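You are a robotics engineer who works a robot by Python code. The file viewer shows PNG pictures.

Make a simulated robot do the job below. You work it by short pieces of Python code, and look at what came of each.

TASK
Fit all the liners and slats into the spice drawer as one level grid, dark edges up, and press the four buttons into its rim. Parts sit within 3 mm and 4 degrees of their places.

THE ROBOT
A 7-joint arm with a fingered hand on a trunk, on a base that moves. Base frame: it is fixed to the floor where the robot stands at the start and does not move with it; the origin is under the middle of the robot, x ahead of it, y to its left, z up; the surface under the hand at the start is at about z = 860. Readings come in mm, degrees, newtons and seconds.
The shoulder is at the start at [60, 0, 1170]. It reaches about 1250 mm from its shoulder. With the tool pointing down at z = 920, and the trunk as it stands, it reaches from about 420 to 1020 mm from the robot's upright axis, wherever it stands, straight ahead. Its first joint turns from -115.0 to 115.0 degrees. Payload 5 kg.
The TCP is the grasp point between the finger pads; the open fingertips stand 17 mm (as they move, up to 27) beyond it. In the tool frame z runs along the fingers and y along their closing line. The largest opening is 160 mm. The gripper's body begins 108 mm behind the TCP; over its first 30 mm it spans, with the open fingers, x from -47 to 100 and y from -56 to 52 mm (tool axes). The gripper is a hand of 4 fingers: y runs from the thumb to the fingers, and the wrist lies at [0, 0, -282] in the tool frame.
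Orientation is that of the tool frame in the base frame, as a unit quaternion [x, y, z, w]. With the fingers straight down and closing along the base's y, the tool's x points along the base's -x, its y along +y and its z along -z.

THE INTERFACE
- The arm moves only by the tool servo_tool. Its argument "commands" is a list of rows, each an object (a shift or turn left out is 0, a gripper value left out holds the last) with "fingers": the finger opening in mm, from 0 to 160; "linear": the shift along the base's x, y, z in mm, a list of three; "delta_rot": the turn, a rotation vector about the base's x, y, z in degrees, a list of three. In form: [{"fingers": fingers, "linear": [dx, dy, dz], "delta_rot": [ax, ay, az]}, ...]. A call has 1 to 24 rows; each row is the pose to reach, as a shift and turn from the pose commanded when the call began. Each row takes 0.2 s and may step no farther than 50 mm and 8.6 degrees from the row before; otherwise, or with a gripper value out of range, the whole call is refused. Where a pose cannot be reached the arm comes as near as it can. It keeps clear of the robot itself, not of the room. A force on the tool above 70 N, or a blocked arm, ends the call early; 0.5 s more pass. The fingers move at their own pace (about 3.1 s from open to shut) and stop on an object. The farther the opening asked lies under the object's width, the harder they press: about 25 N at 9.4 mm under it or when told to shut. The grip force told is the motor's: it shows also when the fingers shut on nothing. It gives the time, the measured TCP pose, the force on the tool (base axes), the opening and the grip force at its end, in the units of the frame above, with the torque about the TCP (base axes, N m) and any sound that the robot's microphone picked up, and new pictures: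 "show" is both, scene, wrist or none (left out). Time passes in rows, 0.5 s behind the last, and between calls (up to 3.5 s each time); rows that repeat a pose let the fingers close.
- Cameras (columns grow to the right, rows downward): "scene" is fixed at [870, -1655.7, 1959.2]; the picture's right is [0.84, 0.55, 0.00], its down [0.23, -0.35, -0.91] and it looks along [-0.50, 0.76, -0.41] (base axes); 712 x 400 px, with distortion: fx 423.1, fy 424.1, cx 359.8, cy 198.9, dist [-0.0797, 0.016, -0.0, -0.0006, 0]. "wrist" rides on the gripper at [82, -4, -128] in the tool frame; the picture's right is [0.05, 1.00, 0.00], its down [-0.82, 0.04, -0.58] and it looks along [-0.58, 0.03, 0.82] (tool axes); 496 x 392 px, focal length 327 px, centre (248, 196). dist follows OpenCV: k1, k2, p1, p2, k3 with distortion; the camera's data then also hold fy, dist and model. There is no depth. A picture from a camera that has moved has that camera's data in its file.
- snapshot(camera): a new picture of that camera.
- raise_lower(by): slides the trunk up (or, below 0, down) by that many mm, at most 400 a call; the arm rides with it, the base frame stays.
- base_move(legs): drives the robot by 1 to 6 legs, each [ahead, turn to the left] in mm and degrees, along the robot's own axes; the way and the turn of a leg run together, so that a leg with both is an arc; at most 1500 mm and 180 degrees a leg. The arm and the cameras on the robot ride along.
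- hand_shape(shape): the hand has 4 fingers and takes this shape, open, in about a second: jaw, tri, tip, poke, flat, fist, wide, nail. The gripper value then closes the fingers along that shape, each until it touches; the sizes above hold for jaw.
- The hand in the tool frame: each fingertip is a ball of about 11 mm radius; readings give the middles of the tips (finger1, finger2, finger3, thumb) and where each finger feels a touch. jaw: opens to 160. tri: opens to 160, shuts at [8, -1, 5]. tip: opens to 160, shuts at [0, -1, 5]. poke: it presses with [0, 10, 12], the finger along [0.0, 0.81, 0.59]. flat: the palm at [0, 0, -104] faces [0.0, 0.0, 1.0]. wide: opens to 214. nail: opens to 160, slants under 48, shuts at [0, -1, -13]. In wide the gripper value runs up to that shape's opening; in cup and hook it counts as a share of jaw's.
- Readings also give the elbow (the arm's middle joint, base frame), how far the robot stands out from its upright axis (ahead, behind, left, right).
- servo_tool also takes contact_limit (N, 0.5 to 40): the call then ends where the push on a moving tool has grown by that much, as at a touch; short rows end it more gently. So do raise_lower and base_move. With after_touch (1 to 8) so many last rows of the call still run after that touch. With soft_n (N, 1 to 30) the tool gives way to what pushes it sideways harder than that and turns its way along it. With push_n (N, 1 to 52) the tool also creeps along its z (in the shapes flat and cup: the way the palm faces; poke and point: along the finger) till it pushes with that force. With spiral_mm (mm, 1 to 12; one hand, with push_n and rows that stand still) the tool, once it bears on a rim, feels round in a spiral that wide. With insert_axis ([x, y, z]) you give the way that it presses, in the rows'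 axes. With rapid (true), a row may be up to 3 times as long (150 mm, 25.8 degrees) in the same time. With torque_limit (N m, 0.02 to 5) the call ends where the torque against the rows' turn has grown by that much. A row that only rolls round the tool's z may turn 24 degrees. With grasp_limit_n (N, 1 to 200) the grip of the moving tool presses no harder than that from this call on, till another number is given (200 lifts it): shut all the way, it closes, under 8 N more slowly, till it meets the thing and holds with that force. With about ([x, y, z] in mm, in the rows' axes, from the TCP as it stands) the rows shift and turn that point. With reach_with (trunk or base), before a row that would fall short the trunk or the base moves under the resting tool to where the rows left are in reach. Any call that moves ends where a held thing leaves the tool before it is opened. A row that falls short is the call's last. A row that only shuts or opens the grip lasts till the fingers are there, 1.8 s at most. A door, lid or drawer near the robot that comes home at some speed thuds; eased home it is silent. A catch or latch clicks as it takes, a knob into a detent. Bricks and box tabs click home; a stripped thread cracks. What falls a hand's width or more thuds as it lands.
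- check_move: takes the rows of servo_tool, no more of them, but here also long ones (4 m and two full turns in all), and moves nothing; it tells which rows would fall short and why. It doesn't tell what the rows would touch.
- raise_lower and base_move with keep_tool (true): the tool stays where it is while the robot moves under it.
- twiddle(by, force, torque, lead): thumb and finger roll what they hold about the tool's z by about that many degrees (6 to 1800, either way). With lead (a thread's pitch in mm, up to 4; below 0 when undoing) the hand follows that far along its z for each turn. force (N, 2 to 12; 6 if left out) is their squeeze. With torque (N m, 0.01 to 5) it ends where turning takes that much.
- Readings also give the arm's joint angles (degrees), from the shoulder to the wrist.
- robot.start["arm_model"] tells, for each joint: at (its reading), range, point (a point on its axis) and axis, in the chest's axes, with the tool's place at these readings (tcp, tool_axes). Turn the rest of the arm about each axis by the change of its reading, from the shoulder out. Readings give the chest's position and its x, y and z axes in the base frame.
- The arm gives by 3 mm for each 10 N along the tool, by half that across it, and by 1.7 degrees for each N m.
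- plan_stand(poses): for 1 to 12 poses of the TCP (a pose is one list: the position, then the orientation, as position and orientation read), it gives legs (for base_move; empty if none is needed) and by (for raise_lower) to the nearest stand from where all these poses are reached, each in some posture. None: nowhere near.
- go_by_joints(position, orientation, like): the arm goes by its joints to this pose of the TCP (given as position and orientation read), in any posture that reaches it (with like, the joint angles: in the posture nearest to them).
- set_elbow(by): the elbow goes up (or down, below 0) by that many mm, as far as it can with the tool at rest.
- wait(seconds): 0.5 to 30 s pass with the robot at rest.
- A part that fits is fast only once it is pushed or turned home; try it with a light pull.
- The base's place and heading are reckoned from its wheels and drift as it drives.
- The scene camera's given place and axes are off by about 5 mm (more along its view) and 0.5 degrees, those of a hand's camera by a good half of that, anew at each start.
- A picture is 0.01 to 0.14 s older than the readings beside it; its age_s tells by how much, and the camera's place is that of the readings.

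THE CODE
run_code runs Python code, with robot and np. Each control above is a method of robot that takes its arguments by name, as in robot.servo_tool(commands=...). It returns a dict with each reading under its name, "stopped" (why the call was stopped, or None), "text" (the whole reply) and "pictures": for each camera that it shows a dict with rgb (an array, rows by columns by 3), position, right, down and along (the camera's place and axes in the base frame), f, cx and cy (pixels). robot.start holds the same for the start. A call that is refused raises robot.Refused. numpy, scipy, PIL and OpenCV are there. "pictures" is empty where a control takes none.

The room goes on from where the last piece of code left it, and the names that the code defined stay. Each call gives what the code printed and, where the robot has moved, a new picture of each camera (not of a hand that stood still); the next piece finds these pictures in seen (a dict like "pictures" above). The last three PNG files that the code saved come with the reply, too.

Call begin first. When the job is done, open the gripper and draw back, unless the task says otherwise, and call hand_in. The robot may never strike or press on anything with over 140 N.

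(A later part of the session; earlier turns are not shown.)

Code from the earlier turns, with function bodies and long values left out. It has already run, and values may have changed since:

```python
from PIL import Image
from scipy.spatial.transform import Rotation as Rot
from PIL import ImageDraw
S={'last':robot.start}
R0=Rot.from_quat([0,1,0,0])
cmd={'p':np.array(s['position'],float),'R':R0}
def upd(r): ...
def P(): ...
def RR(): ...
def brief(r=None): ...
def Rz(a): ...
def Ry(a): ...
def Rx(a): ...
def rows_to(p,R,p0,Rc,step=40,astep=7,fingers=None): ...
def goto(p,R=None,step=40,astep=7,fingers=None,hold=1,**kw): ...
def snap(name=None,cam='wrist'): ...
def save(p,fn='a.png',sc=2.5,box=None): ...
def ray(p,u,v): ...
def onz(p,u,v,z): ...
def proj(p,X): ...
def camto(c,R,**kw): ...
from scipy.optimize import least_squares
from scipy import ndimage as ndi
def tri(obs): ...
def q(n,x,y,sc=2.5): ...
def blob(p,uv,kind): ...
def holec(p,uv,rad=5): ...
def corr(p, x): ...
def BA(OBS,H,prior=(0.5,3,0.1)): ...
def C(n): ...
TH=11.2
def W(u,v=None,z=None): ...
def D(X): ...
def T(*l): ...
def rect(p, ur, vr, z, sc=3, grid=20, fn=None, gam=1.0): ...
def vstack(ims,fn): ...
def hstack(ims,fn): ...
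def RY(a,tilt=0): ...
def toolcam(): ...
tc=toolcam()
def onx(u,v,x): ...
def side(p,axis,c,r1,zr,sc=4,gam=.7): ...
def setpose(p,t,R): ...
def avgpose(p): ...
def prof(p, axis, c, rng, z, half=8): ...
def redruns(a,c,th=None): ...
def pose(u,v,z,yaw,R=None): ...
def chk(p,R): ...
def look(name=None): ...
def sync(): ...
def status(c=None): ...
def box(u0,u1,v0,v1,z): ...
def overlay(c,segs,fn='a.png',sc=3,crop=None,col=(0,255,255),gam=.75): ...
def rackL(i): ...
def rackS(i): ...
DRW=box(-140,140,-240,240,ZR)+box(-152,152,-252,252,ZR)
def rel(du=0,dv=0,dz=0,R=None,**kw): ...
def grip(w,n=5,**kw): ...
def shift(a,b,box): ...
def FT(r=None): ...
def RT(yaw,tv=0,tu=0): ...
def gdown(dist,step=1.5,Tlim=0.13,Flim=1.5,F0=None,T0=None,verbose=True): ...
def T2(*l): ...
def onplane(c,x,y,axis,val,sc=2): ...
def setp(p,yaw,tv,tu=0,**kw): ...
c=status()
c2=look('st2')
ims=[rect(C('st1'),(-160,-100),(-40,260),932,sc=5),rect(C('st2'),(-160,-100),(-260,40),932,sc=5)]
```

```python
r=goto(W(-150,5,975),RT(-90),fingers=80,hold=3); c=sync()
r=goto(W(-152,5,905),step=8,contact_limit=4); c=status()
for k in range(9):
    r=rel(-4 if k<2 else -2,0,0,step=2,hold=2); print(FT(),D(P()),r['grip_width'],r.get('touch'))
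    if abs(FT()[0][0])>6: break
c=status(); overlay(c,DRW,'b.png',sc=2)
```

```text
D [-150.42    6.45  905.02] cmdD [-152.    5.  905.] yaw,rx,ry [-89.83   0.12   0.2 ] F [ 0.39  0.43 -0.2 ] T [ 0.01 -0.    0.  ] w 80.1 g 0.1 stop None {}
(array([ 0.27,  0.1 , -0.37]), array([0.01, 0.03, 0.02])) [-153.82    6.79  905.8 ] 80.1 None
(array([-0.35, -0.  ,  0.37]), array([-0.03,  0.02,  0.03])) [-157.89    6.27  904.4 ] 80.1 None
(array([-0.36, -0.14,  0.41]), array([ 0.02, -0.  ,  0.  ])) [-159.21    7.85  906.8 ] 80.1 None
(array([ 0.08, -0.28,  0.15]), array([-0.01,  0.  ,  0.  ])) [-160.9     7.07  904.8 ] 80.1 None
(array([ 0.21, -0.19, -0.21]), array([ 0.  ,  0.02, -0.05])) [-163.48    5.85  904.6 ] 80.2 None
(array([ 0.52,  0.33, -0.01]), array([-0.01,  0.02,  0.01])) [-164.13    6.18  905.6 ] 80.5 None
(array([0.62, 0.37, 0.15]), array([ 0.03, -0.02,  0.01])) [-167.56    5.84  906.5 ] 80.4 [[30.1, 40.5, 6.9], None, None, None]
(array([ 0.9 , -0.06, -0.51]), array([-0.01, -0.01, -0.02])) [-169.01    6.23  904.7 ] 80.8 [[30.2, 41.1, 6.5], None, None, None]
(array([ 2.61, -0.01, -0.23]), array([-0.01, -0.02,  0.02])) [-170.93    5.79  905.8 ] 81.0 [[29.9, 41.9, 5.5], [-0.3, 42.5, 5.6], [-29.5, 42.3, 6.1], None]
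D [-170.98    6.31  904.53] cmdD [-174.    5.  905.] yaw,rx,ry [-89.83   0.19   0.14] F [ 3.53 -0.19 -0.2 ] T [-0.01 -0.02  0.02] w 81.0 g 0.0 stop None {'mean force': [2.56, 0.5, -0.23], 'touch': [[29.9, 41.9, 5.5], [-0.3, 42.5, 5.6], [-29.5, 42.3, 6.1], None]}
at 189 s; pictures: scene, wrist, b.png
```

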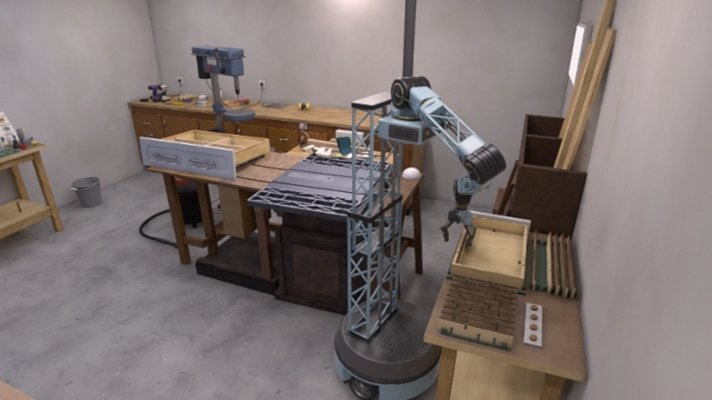

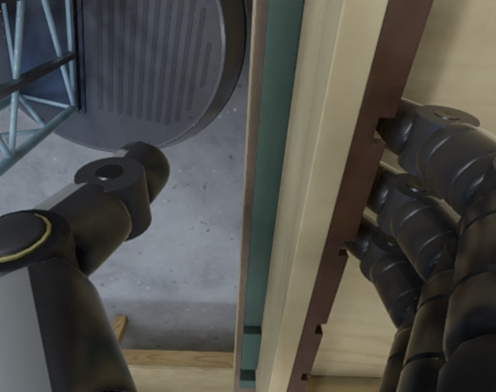

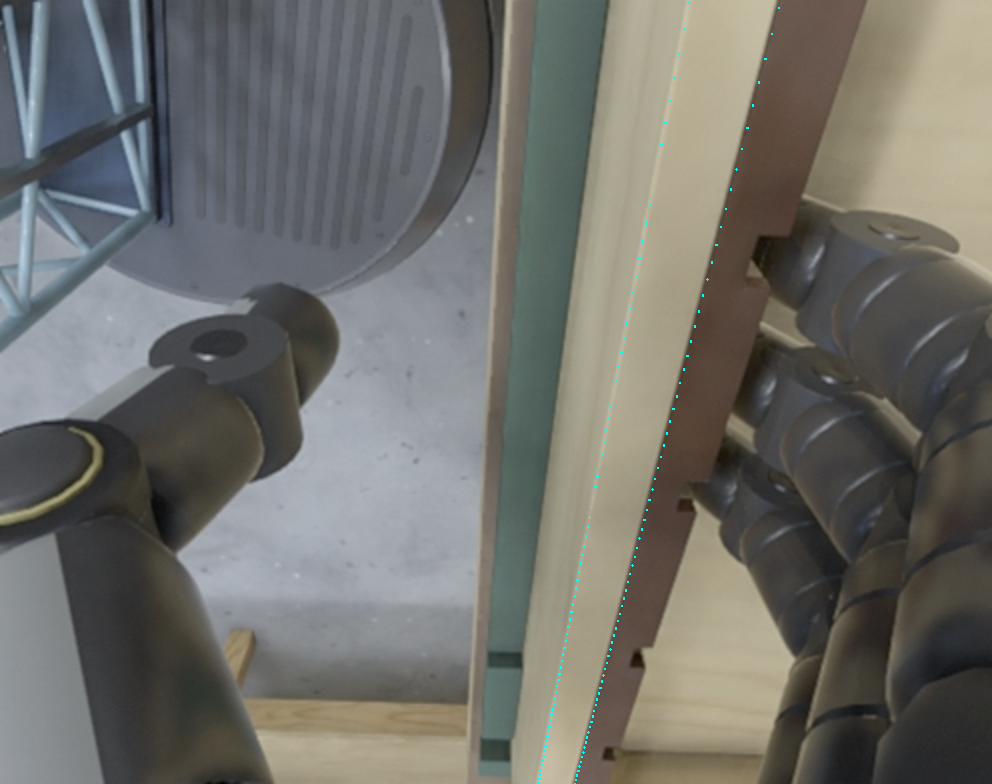

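```python
r=rel(-2,0,0,hold=2); print(FT())
r=rel(12,0,0); r=rel(0,0,90); print(r['joint angles'],r['elbow'])
r=goto(W(60,-200,1010),RT(-90),fingers=160,hold=4); print(r['joint angles'],r['elbow'])
r=goto(W(110,-270,985),RT(-90)); c=look('endS'); status(c); print(r['joint angles'],r['elbow'])
overlay(c,[],'a.png',sc=3)
```

```text
(array([ 6.14, -1.03,  0.57]), array([ 0.  , -0.04, -0.03]))
[31.4, 98.5, 36.3, 136.4, -139.4, 63.5, 110.3] [489.6, -233.6, 1509.0]
[34.7, 78.0, 32.3, 113.2, -104.3, 32.5, 68.4] [480.0, -261.0, 1687.3]
D [ 112.99 -267.72  983.37] cmdD [ 110. -270.  985.] yaw,rx,ry [-89.88   0.3    0.26] F [ 0.61 -1.55 -0.1 ] T [0.05 0.01 0.  ] w 160.1 g 0.0 stop None {}
[36.6, 80.5, 31.8, 101.7, -90.3, 31.2, 48.4] [475.1, -282.2, 1658.4]
at 196 s; pictures: scene, wrist, a.png
```

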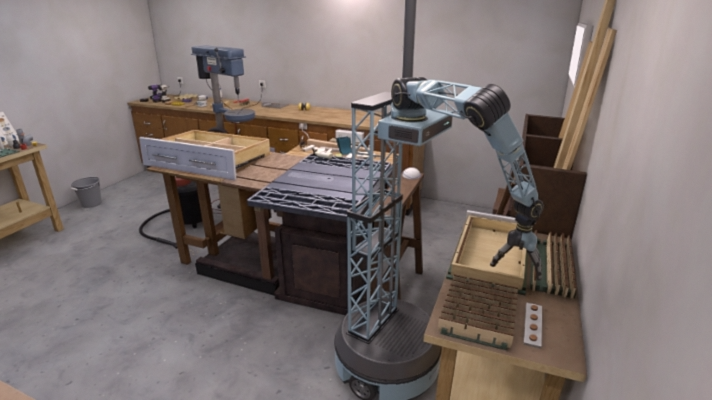

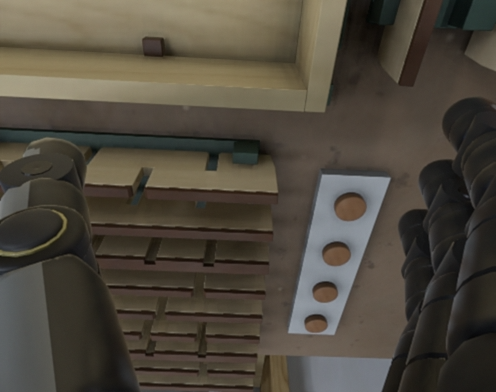

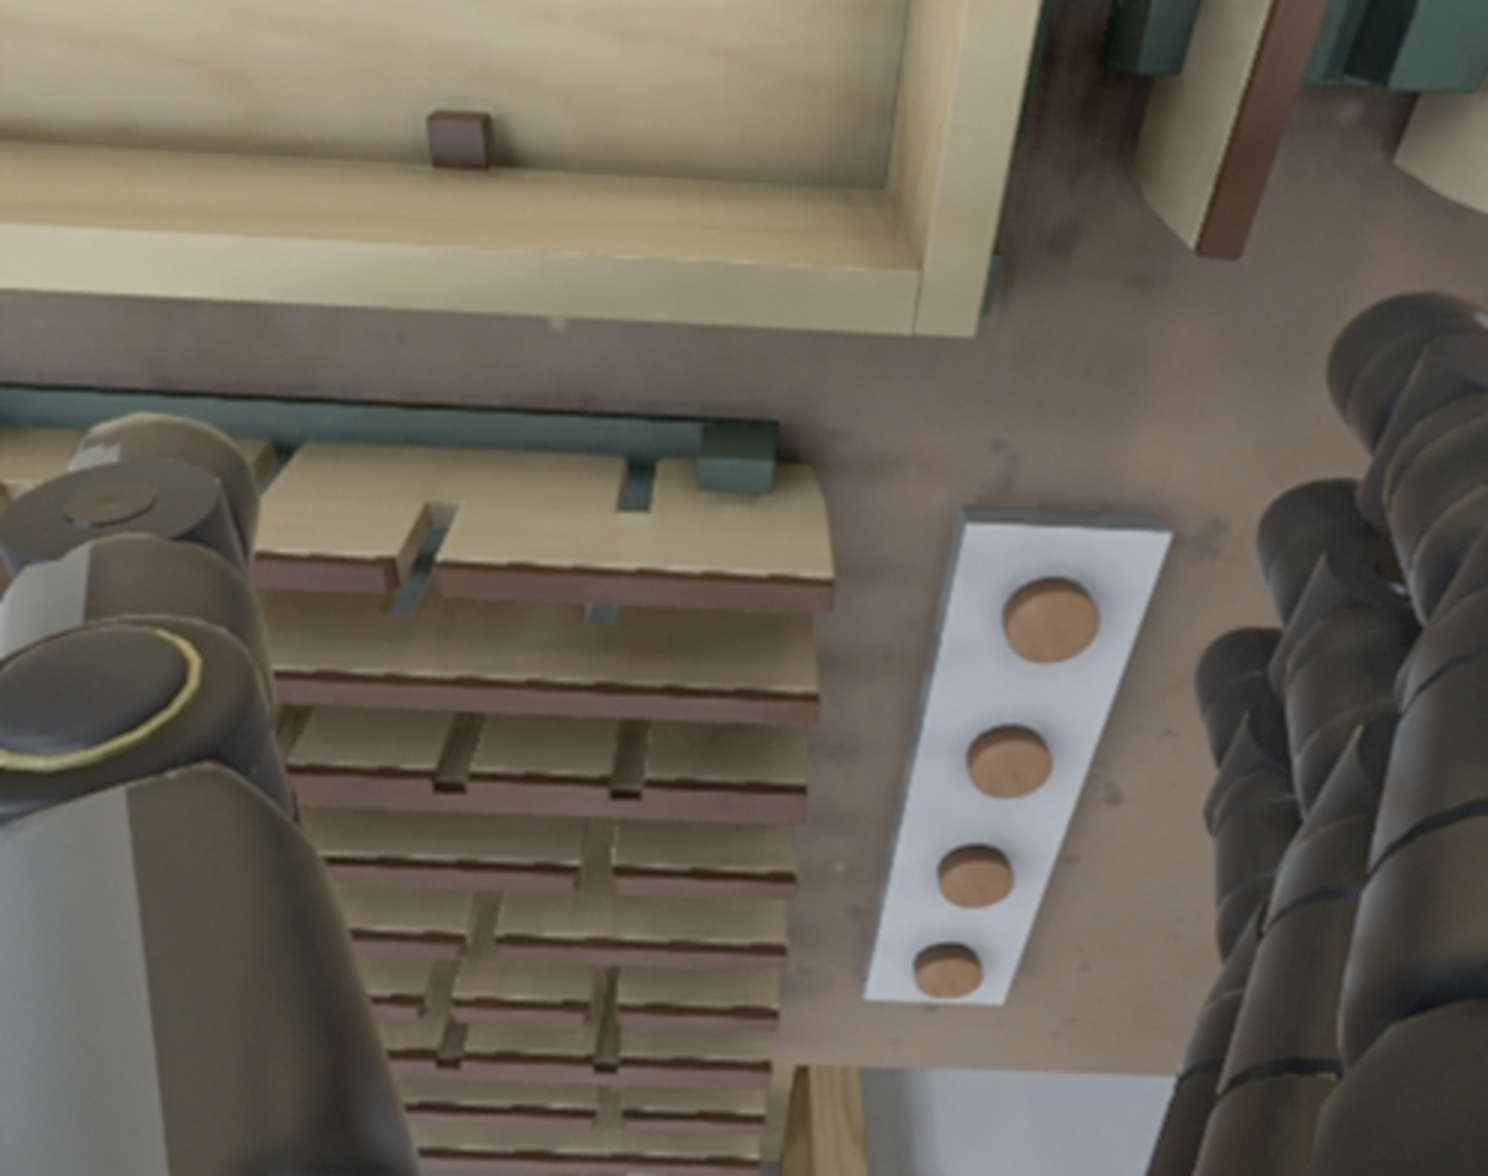

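```python
vstack([side(c,'u',-316.5,(0,150),(850,935),sc=8),side(C('y90a'),'u',-316.5,(0,150),(850,935),sc=8)],'a.png')
```

```text
at 196 s; pictures: a.png
```

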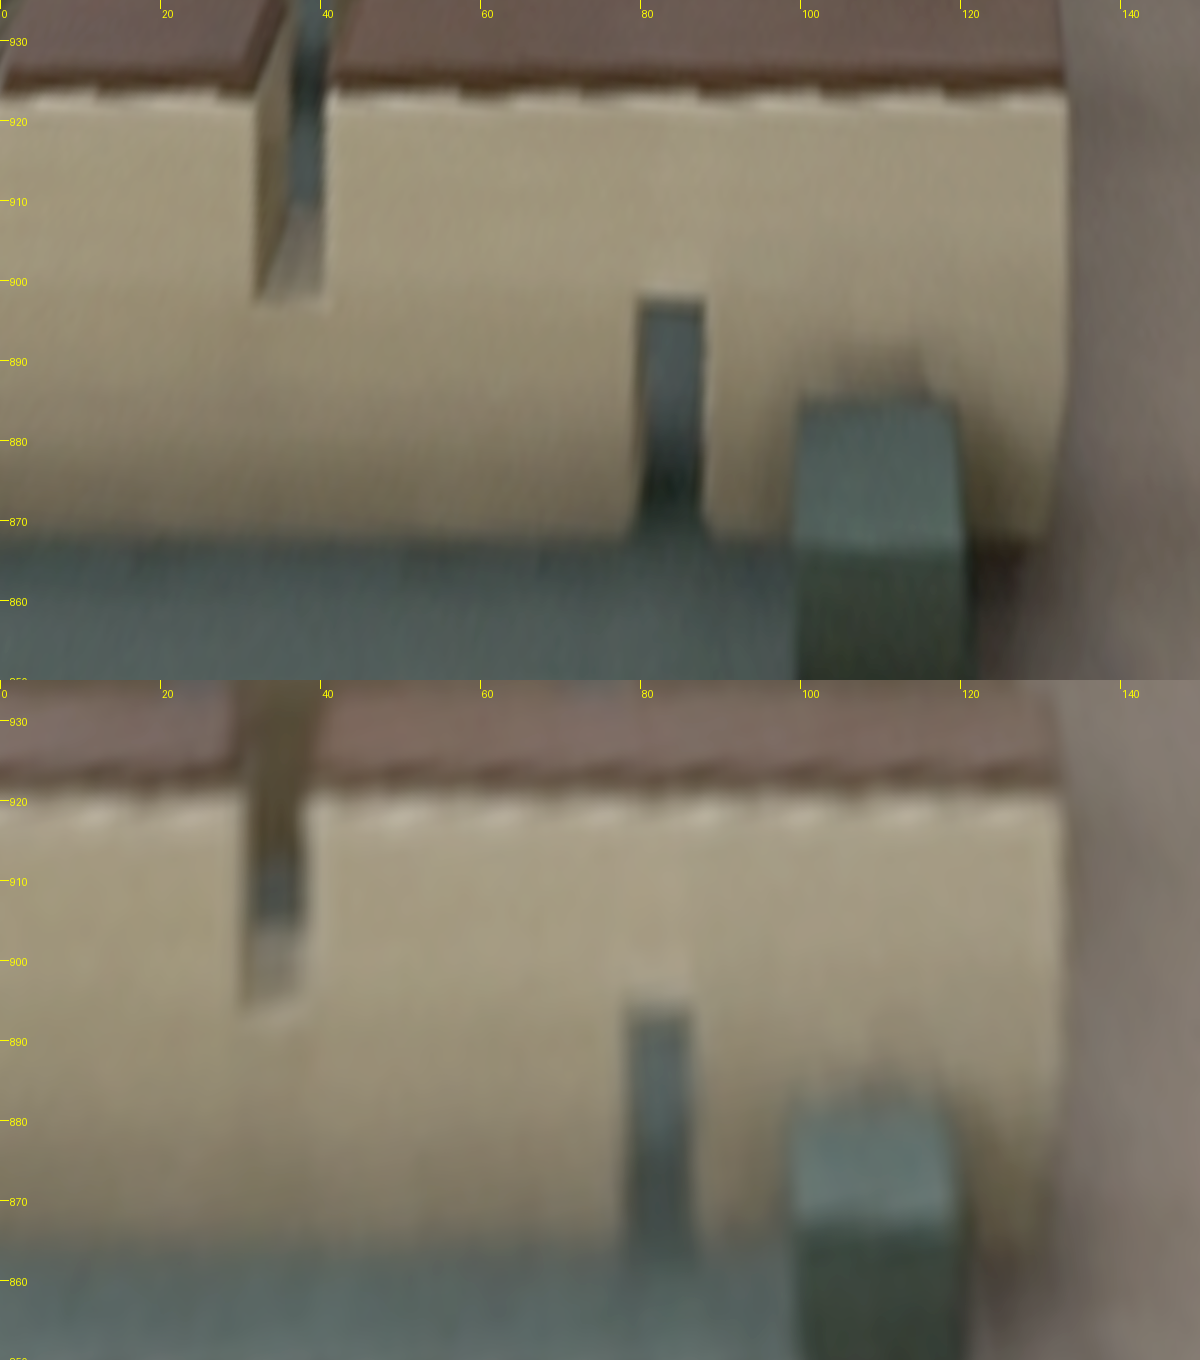

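```python
r=goto(W(200,-200,1040),RT(-90)); 
r=goto(W(262,-150,1040),RT(-90,0,35)); c=look('rk1'); status(c); print(S['last']['joint angles'],S['last']['elbow'])
rect(c,(180,375),(-260,-40),925.5,sc=5,gam=.7,fn='a.png')
```

```text
D [ 262.44 -146.13 1038.63] cmdD [ 262. -150. 1040.] yaw,rx,ry [-89.93  35.13   0.11] F [-0.27  0.16  0.3 ] T [-0.02 -0.01 -0.02] w 160.1 g 0.0 stop None {}
[43.6, 100.7, 61.8, 76.6, -53.4, 51.6, 1.8] [441.4, -308.5, 1503.5]
at 199 s; pictures: scene, wrist, a.png
```

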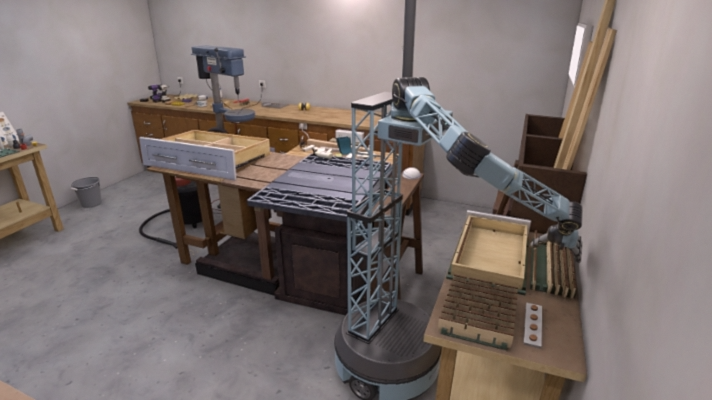

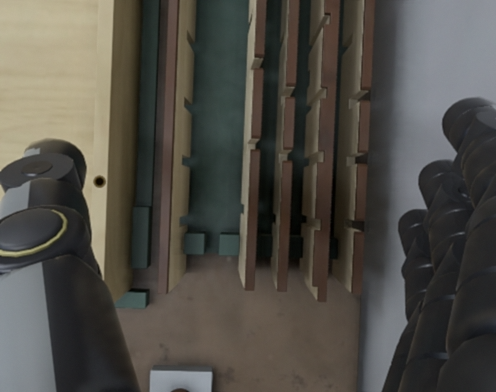

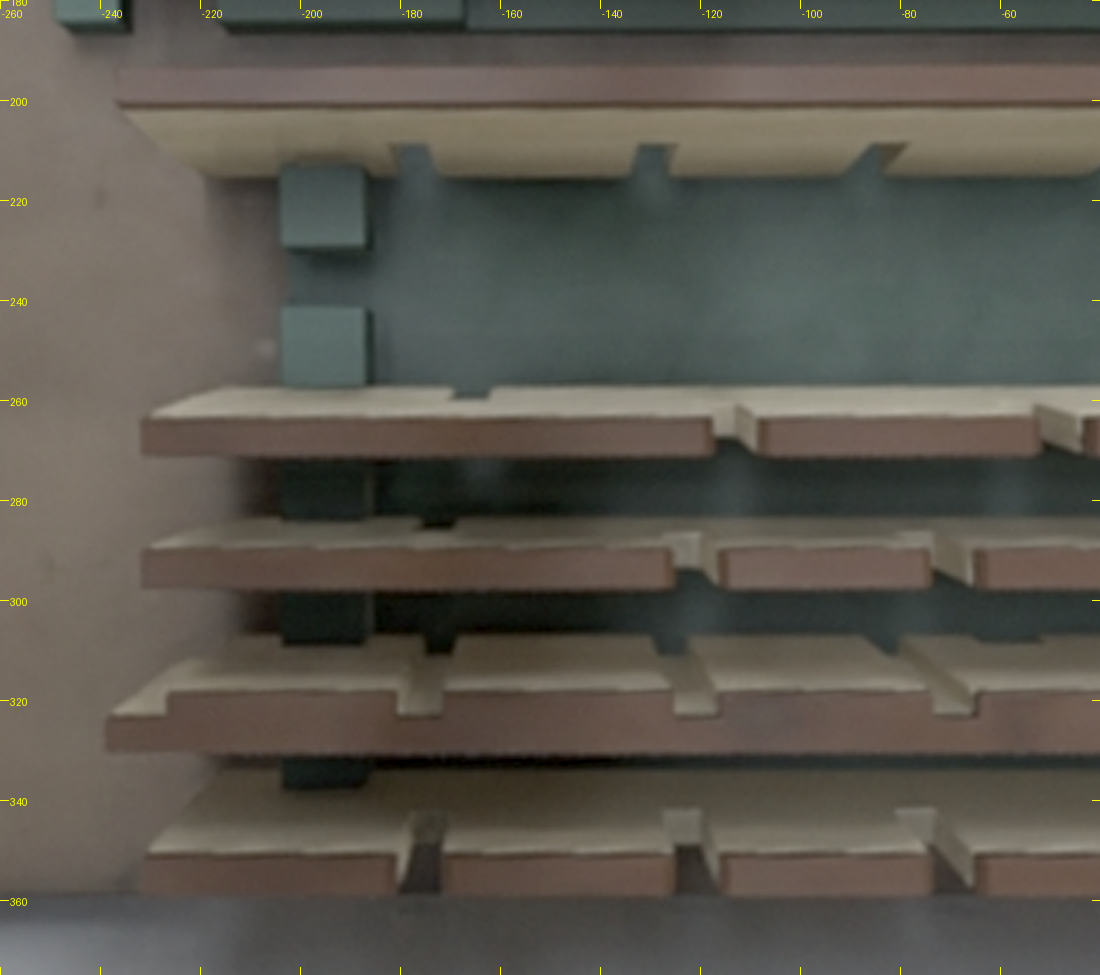

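```python
def RG(yaw,lean=4,pitch=0): return Rz(TH+yaw)*R0*Ry(pitch)*Rx(-lean)
def gotoD(p,R=None,n=1,**kw):
    r=goto(W(p),R,**kw)
    for i in range(n):
        if r['stopped']: break
        c=look(); e=W(p)-c['t_']
        if np.linalg.norm(e)<0.9: break
        r=goto(cmd['p']+e*0.85,R); cmd['p']=W(p)
    return r
r=goto(W(240,-1,1030),RG(-90,8.5),fingers=16,hold=8)
r=upd(robot.set_elbow(by=250)); print(r['joint angles'],r['elbow']); sync()
r=gotoD([262,-1,952],RG(-90,8.5)); c=status(); print(r['fingertips'],S['last']['joint angles'])
def tipsD(c=None):
    c=c or S['c']; return np.array([D(c['t_']+c['R_'].apply(t)) for t in S['last']['fingertips']])
print(tipsD())
overlay(c,sum([rackL(i) for i in (2,3,4)],[]),sc=2)
```

```text
[-6.4, 70.8, 13.5, 97.2, -73.1, 13.0, 70.5] [541.5, 65.5, 1737.1]
D [261.5   -1.33 951.85] cmdD [262.  -1. 952.] yaw,rx,ry [-90.02   0.05  -8.39] F [-0.67  0.23 -0.8 ] T [ 0.05 -0.02  0.  ] w 15.9 g 0.0 stop None {}
[[29.9, 18.3, 5.5], [0.1, 17.7, 6.3], [-30.8, 18.1, 7.2], [0.0, -20.6, 3.3]] [-6.5, 79.9, 13.7, 87.3, -71.4, 13.6, 66.7]
[[280.41  28.57 949.11]
 [279.93  -1.23 948.2 ]
 [280.45 -32.13 947.34]
 [241.6   -1.32 945.59]]
at 205 s; pictures: scene, wrist, a.png
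```

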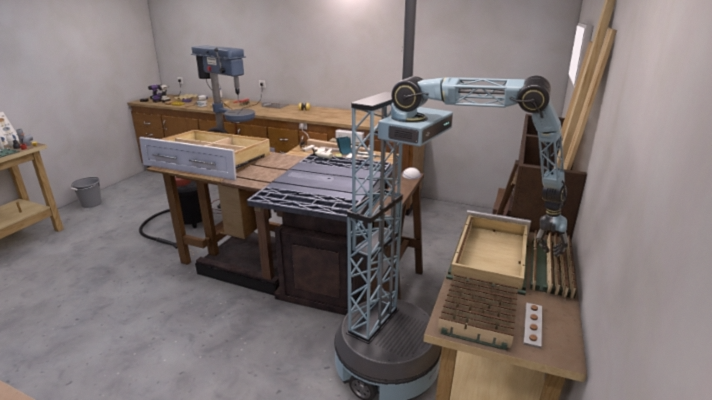

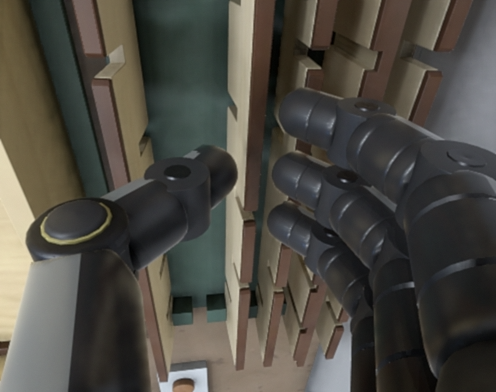

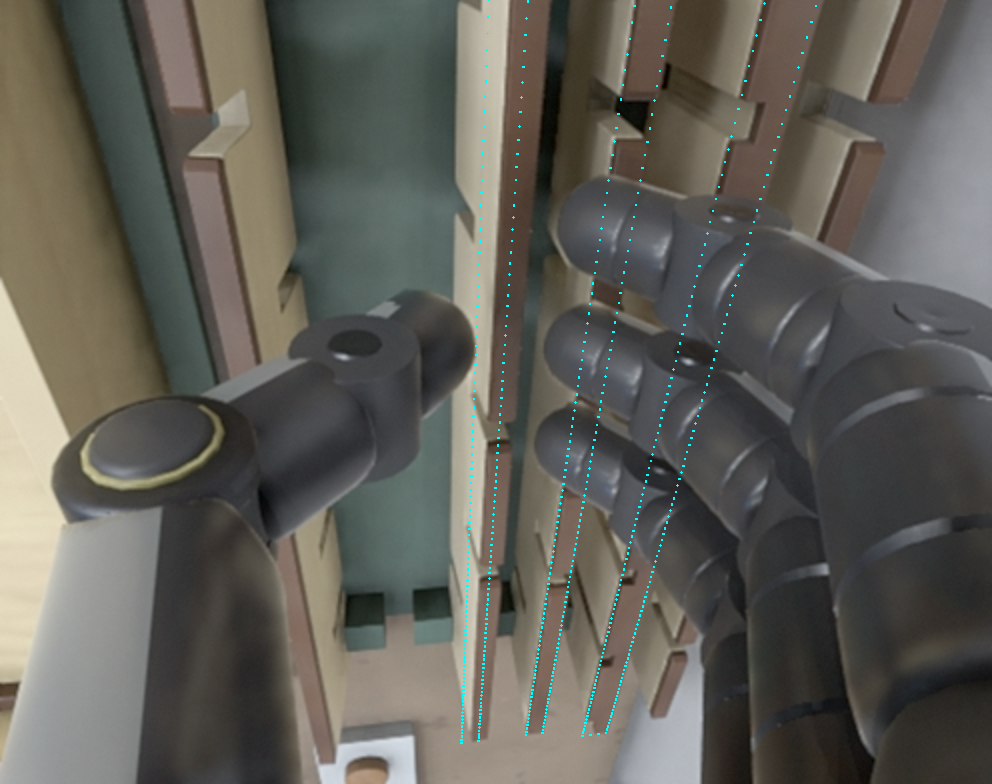

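```python
def step(du=0,dv=0,dz=0,**kw):
    kw.setdefault('hold',2)
    r=rel(du,dv,dz,**kw); F,Tq=FT(); print('->',D(P()),'F',F,'T',Tq,'w',r['grip_width'],r['stopped'] or ''); return F,Tq
step(0,0,-19,step=4,contact_limit=5)
step(-3,0,-2); step(-3,0,-2); step(-0.5,0,-4.5,step=2,contact_limit=5)
c=status(); print(tipsD()); overlay(c,sum([rackL(i) for i in (2,3,4)],[]),sc=2)
```

```text
-> [261.69  -0.46 934.6 ] F [ 0.07  0.12 -0.04] T [ 0.01 -0.   -0.02] w 15.9 
-> [258.36  -0.82 932.7 ] F [-0.09  0.33  0.  ] T [-0.01 -0.01 -0.01] w 15.9 
-> [254.53  -0.06 930.6 ] F [ 0.26  0.51 -0.11] T [-0.01 -0.03  0.  ] w 15.9 
-> [253.73  -1.02 926.6 ] F [-0.53  0.12  0.41] T [0.03 0.01 0.02] w 16.0 
D [253.    -1.14 926.75] cmdD [255.5  -1.  924.5] yaw,rx,ry [-89.98  -0.01  -8.39] F [ 1.02 -1.02 -0.3 ] T [0.03 0.01 0.02] w 16.0 g 0.1 stop None {'mean force': [-0.54, 0.02, 0.41]}
[[271.9   28.76 923.97]
 [271.43  -1.04 923.1 ]
 [271.96 -31.94 922.27]
 [233.1   -1.15 920.48]]
at 209 s; pictures: scene, wrist, a.png
```

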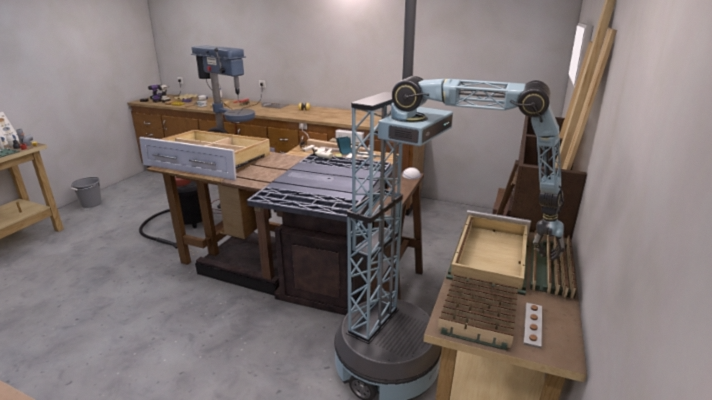

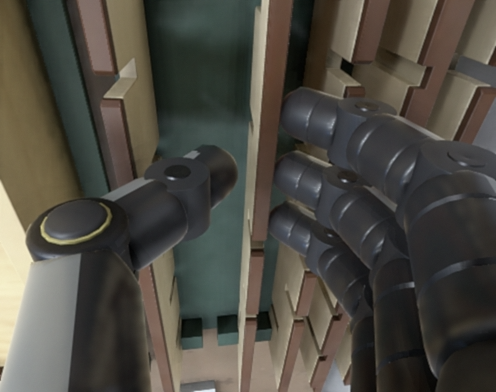

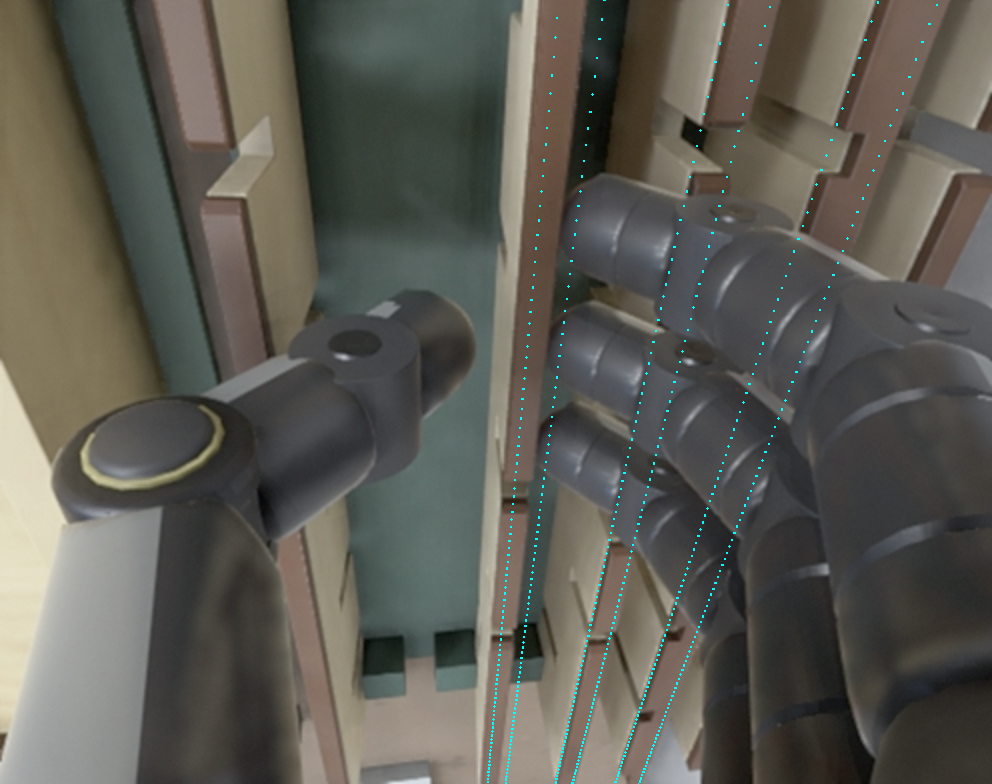

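```python
step(3.5,0,-2)
r=grip(0,4); c=status(); print(tipsD(),r.get('touch'))
step(-0.5,0,10,step=3); step(0,0,15,step=4)
r=rel(0,0,2,R=RG(-90,4),hold=3); c=status(); print(r.get('touch'))
overlay(c,sum([rackL(i) for i in (2,3,4)],[]),sc=2)
```

```text
-> [256.16  -0.08 923.4 ] F [-0.54  0.24  0.49] T [-0.   -0.07 -0.04] w 16.0 
D [257.81  -0.03 923.32] cmdD [259.   -1.  922.5] yaw,rx,ry [-89.91  -0.01  -8.5 ] F [3.12 1.32 0.5 ] T [-0.02 -0.06  0.03] w 3.8 g 25.1 stop None {'mean force': [1.09, 0.37, 0.26], 'touch': [[29.8, 3.9, 6.4], [0.2, 4.4, 6.1], [-29.2, 3.9, 5.4], [0.4, -4.8, 4.7]]}
[[271.51  29.49 919.29]
 [271.25  -0.21 919.36]
 [270.43 -29.61 919.04]
 [245.26  -0.36 918.71]] [[29.8, 3.9, 6.4], [0.2, 4.4, 6.1], [-29.2, 3.9, 5.4], [0.4, -4.8, 4.7]]
-> [256.02  -0.25 934.5 ] F [ 0.71  0.22 -1.3 ] T [-0.02 -0.03  0.01] w 3.5 
-> [256.34  -0.72 948.3 ] F [ 0.25  0.03 -1.57] T [-0.05  0.02  0.  ] w 3.4 
D [256.72   0.58 949.47] cmdD [258.5  -1.  949.5] yaw,rx,ry [-89.9   -0.02  -3.81] F [ 0.67  0.28 -1.4 ] T [-0.03 -0.01 -0.01] w 3.4 g 25.3 stop None {'mean force': [-0.06, 0.15, -1.18], 'touch': [[30.5, 4.2, 5.4], [0.7, 3.9, 6.1], [-30.2, 4.7, 5.8], [0.6, -3.8, 3.8]]}
[[30.5, 4.2, 5.4], [0.7, 3.9, 6.1], [-30.2, 4.7, 5.8], [0.6, -3.8, 3.8]]
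at 215 s; pictures: scene, wrist, a.png
```

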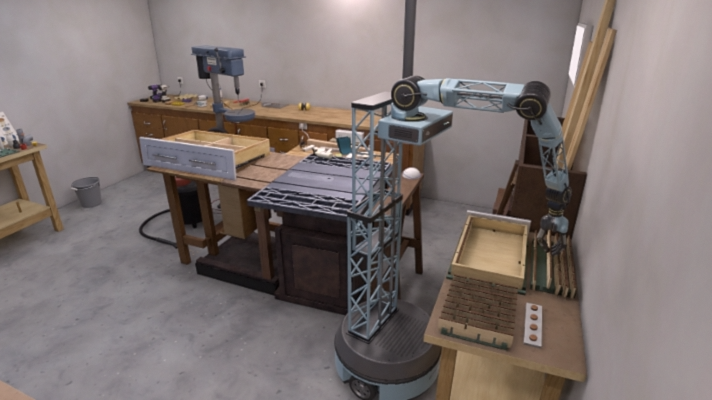

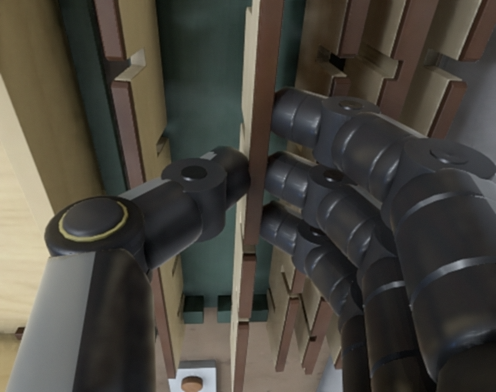

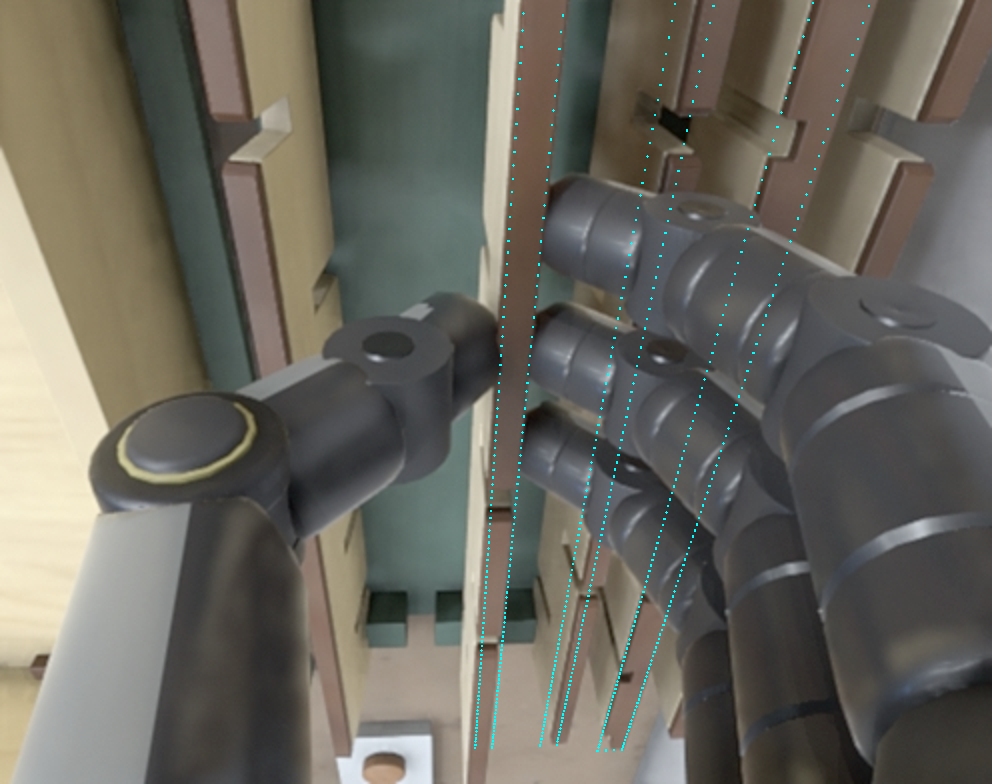

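```python
def edges(c,X,Tn,R=4,pol=0,minc=12,chk=True):
    """X: Nx3 points (frame of c), Tn: Nx3 outward directions. returns measured px, normal px, strength"""
    im=c['rgb'].astype(float)
    X=np.asarray(X,float); uv=proj(c,X); t3=Tn[1]; o3=Tn[0]
    t=proj(c,X+t3*0.5)-uv; t/=np.linalg.norm(t,axis=1)[:,None]
    n=np.stack([-t[:,1],t[:,0]],1); sg=np.sign(((proj(c,X+o3*0.5)-uv)*n).sum(1)); n*=sg[:,None]
    s_=np.arange(-R-3,R+3.01,0.25); pr=0
    for a in(-1.5,-0.5,0.5,1.5):
        pp=uv[:,None,:]+s_[None,:,None]*n[:,None,:]+a*t[:,None,:]
        pr=pr+np.stack([ndi.map_coordinates(im[...,k],[pp[...,1],pp[...,0]],order=1,mode='nearest') for k in range(3)],-1)/4
    g=ndi.gaussian_filter1d(pr,2.4,axis=1,order=1)*4
    if pol==0: m=np.linalg.norm(g,axis=2)/np.sqrt(3)
    else: m=np.maximum(pol*g.mean(2),0)
    w=np.exp(-0.5*(s_/(R*0.9))**2)*(np.abs(s_)<=R)
    k=(m*w).argmax(1); N=len(X); off=np.zeros(N); st=np.zeros(N)
    inside=(uv[:,0]>4)&(uv[:,0]<491)&(uv[:,1]>3)&(uv[:,1]<388)&((X-c['position'])@c['along']>20)
    for i in range(N):
        j=k[i]
        while j+1<len(s_)-1 and m[i,j+1]>m[i,j]: j+=1
        while j-1>0 and m[i,j-1]>m[i,j]: j-=1
        if j<8 or j>len(s_)-9 or not inside[i]: continue
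        a,b,d=m[i,j-1:j+2]; off[i]=s_[j]+0.25*(0.5*(a-d)/(a-2*b+d-1e-9)); st[i]=b*2
        if chk:
            for cc in(pr[i,j-8],pr[i,j+8]):
                if cc[0]-cc[2]<9 and cc[1]-cc[0]<5 and cc.mean()<115: st[i]=0
    st[st<minc]=0
    return uv+off[:,None]*n,n,st
def heldR(x): return Rot.from_euler('zyx',[x[3],x[4],x[5]],degrees=True)
def held_pts(x,Xl): return heldR(x).apply(Xl)+x[:3]
def fit_held(rgb,t,x0,skip=(),xr=(-200,66),show=None,bottom=True,feats=()):
    """part frame: x along, y across, z down from top. x0=[x,y,z,yaw,pitch,roll]; feats: (x,dir) cross edges on top"""
    c=dict(tc); c['rgb']=rgb; x=np.array(x0,float)
    xs=np.concatenate([np.arange(xr[0],-60,5.),np.arange(-60,xr[1],2.)])
    ok=np.ones(len(xs),bool)
    for s_ in skip: ok&=np.abs(xs-s_)>8
    xs=xs[ok]; one=np.ones(len(xs))
    G=[(np.stack([xs,one*t/2,0*one],1),[0,1,0],[1,0,0],0),(np.stack([xs,-one*t/2,2.5*one],1),[0,-1,0],[1,0,0],1)]
    if bottom: G.append((np.stack([xs,-one*t/2,60*one],1),[0,-1,0],[1,0,0],0))
    for f,dr,y in feats: G.append((np.array([[f,y-.5,0],[f,y+.5,0]]),[dr,0,0],[0,1,0],0))
    for it,R in enumerate((7,4,2.5,2)):
        L=[];M=[];Nn=[];Wt=[];gi=[]
        for i,(Xl,o,tn,pol) in enumerate(G):
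            if i==2 and bottom and it==0: continue
            Rr=heldR(x); m,n,st=edges(c,held_pts(x,Xl),(Rr.apply(o),Rr.apply(tn)),R=(6 if (i==2 and it==1) else R),pol=pol,minc=6)
            if i==2 and bottom:
                tl=proj(c,held_pts(x,Xl*[1,1,0])) # drop those too near the top-left edge line
                A=np.polyfit(tl[:,1],tl[:,0],1); st[np.polyval(A,m[:,1])-m[:,0]<2.5]=0
            k=st>0; L.append(Xl[k]);M.append(m[k]);Nn.append(n[k]);gi+= [i]*k.sum()
        L,M,Nn=map(np.concatenate,(L,M,Nn)); gi=np.array(gi)
        sig=np.array([1.0,3,1.0,2,0.5,4])
        def res(z): return np.concatenate([((proj(c,held_pts(z,L))-M)*Nn).sum(1)/0.4,(z-x0)/sig*3])
        o=least_squares(res,x,loss='cauchy'); x=o.x
    rr=o.fun[:len(L)]*0.4
    info=[(i,int((np.abs(rr[gi==i])<0.7).sum()),int((gi==i).sum())) for i in range(len(G))]
    if show:
        sc=3; im=Image.fromarray((255*(rgb/255.)**.75).astype(np.uint8)).resize((496*sc,392*sc),Image.BICUBIC); d=ImageDraw.Draw(im)
        for m,r_ in zip((M+.5)*sc-.5,rr): d.ellipse([m[0]-1,m[1]-1,m[0]+1,m[1]+1],fill=(0,255,0) if abs(r_)<.7 else (255,0,0))
        im.crop((170*sc,0,340*sc,392*sc)).save(show)
    return x,info
c=look()
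x,info=fit_held(c['rgb'],8,[0,0,-2.3,0,0,5],skip=(-111.5,-45.5,120),show='a.png'); print(x,info)
def partD(c,x,pts):
    return np.array([D(c['t_']+c['R_'].apply(held_pts(x,np.array(p,float)))) for p in pts])
print(partD(c,x,[(-200,0,0),(0,0,0),(200,0,0),(-200,0,60),(0,0,60),(200,0,60)]))
```

```text
[-0.    0.6  -0.56  0.5   0.08  4.63] [(0, 44, 50), (1, 71, 71), (2, 64, 67)]
[[ 255.87 -199.42  949.89]
 [ 257.28    0.58  950.07]
 [ 258.68  200.57  950.25]
 [ 255.02 -199.36  889.89]
 [ 256.43    0.64  890.07]
 [ 257.83  200.63  890.25]]
at 215 s; pictures: a.png
```

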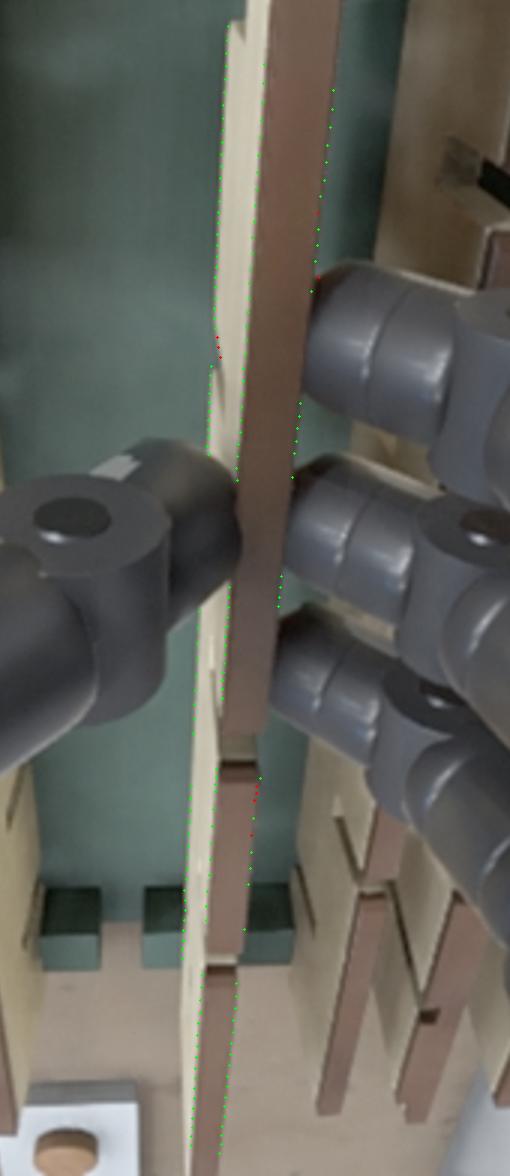

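```python
r=rel(0,0,4); r=rel(232.5-256.6,0,0,R=RG(-89.55,4.6),step=8,hold=3); c=status()
x,info=fit_held(c['rgb'],8,x,skip=(-111.5,-45.5,120)); print(x,info); print(partD(c,x,[(-200,0,60),(0,0,60),(200,0,60)]))
F0,T0=FT(); print(F0,T0)
ok=gdown(16,step=4,F0=F0,T0=T0,Tlim=.2)
if ok: gdown(16,step=2,F0=F0,T0=T0,Flim=1.3)
c=status(); overlay(c,[],sc=2)
```

```text
D [231.58  -0.61 953.94] cmdD [234.4  -1.  953.5] yaw,rx,ry [-89.41   0.17  -4.25] F [ 0.29 -0.06 -1.  ] T [-0.02  0.   -0.02] w 3.4 g 25.2 stop None {'mean force': [0.12, 0.19, -1.27], 'touch': [[30.1, 3.9, 5.5], [0.1, 3.2, 5.8], [-30.6, 4.2, 6.2], [0.2, -3.7, 3.9]]}
[-0.    0.59 -0.5   0.47  0.12  4.61] [(0, 34, 39), (1, 71, 71), (2, 47, 52)]
[[ 232.23 -200.35  893.64]
 [ 231.76   -0.35  894.49]
 [ 231.29  199.65  895.35]]
[ 0.15  0.16 -1.27] [-0.02  0.   -0.02]
 z 949.3 dF [ 0.08 -0.01  0.17] dT [ 0.01 -0.02  0.03] w 3.2 
 z 947.0 dF [ 0.32 -0.36  0.07] dT [ 0.05  0.   -0.03] w 3.2 
 z 942.4 dF [-0.31 -0.44 -0.23] dT [-0.02  0.    0.04] w 3.2 
 z 937.8 dF [-1.12  0.13  0.37] dT [0.02 0.02 0.04] w 3.2 
 z 935.3 dF [-0.29  0.17 -0.33] dT [ 0.05 -0.01  0.03] w 3.2 
 z 934.1 dF [-0.11 -0.48 -0.53] dT [0.03 0.01 0.05] w 3.2 
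 z 931.2 dF [-0.53  0.52  0.07] dT [ 0.04 -0.01  0.03] w 3.2 
 z 930.0 dF [-0.09 -0.89 -0.33] dT [ 0.03 -0.04  0.04] w 3.2 
 z 928.9 dF [-0.13 -1.08  0.07] dT [0.04 0.02 0.04] w 3.2 
 z 927.9 dF [ 0.26 -0.65  0.37] dT [0.   0.01 0.06] w 3.2 
 z 925.5 dF [-0.29  0.17 -0.03] dT [-0.   -0.01  0.04] w 3.2 
 z 922.6 dF [-0.76 -0.65  2.27] dT [-0.    0.03  0.04] w 3.2 
D [232.33  -0.27 923.45] cmdD [234.4  -1.  921.5] yaw,rx,ry [-89.46   0.15  -4.26] F [-0.61 -0.49  1.  ] T [-0.02  0.04  0.02] w 3.2 g 24.6 stop None {'touch': [[29.8, 4.5, 5.2], [0.3, 3.8, 5.6], [-30.3, 4.1, 6.2], [0.8, -4.4, 4.0]]}
at 224 s; pictures: scene, wrist, a.png
```

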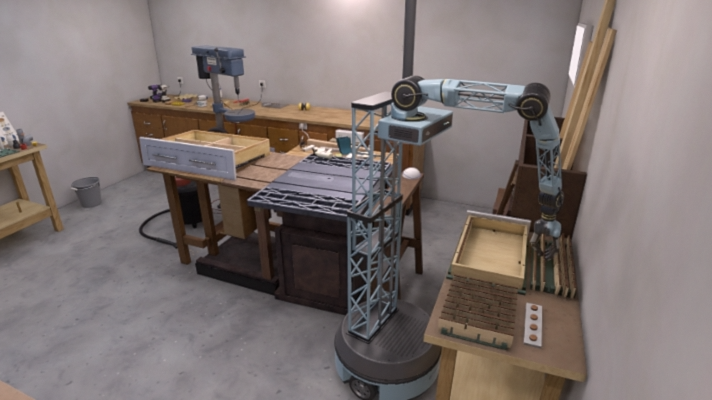

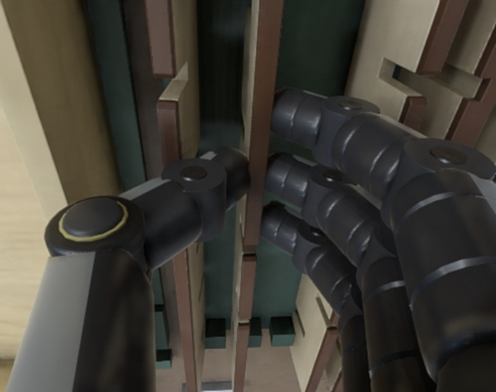

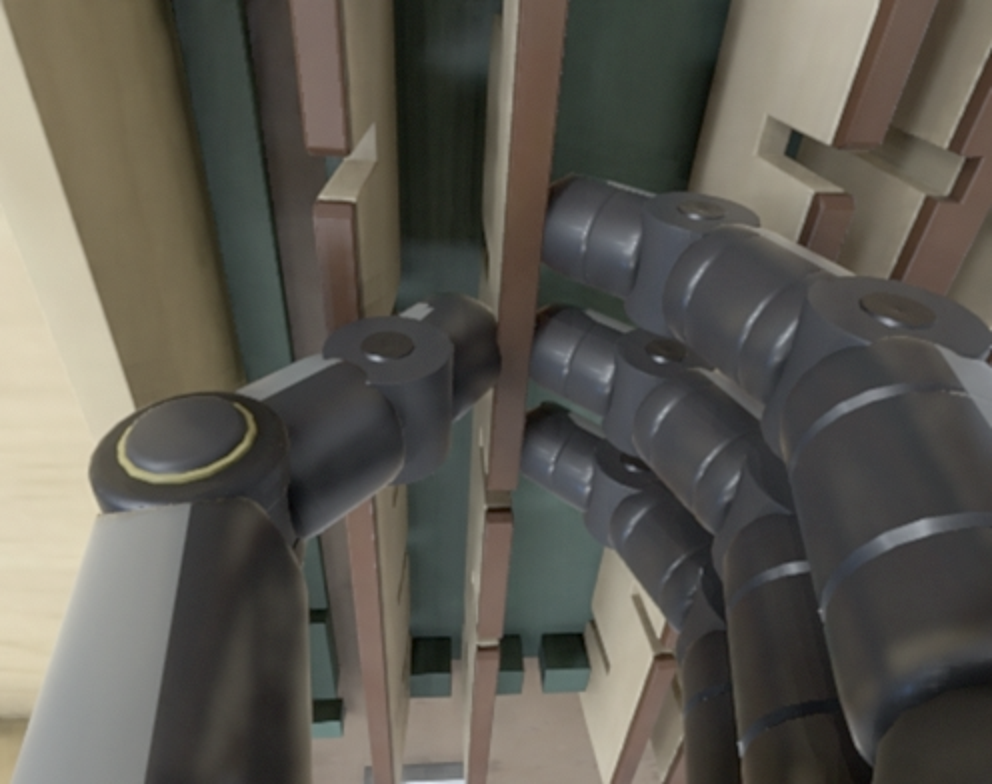

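```python
r=grip(12,3); step(0,0,10,step=3); step(0,0,22,fingers=16); c=sync()
r=gotoD([289,-1,955],RG(-90,8.5)); c=status(); print(tipsD())
rect(c,(185,365),(-60,60),925.5,sc=5,gam=.7,fn='a.png')
```

```text
-> [234.17   2.14 932.6 ] F [ 2.48 -0.07  0.68] T [ 0.    0.01 -0.02] w 13.6 
-> [233.03   1.55 954.5 ] F [-0.11  0.    0.25] T [-0.02 -0.03  0.01] w 17.2 
D [288.43  -2.46 955.34] cmdD [289.  -1. 955.] yaw,rx,ry [-89.71   0.3   -8.48] F [-0.92  0.49 -0.4 ] T [-0.01 -0.01 -0.02] w 17.2 g 0.0 stop None {}
[[306.83  27.37 952.28]
 [306.59  -1.54 952.19]
 [308.84 -32.32 951.76]
 [268.83  -2.34 948.48]]
at 231 s; pictures: scene, wrist, a.png
```

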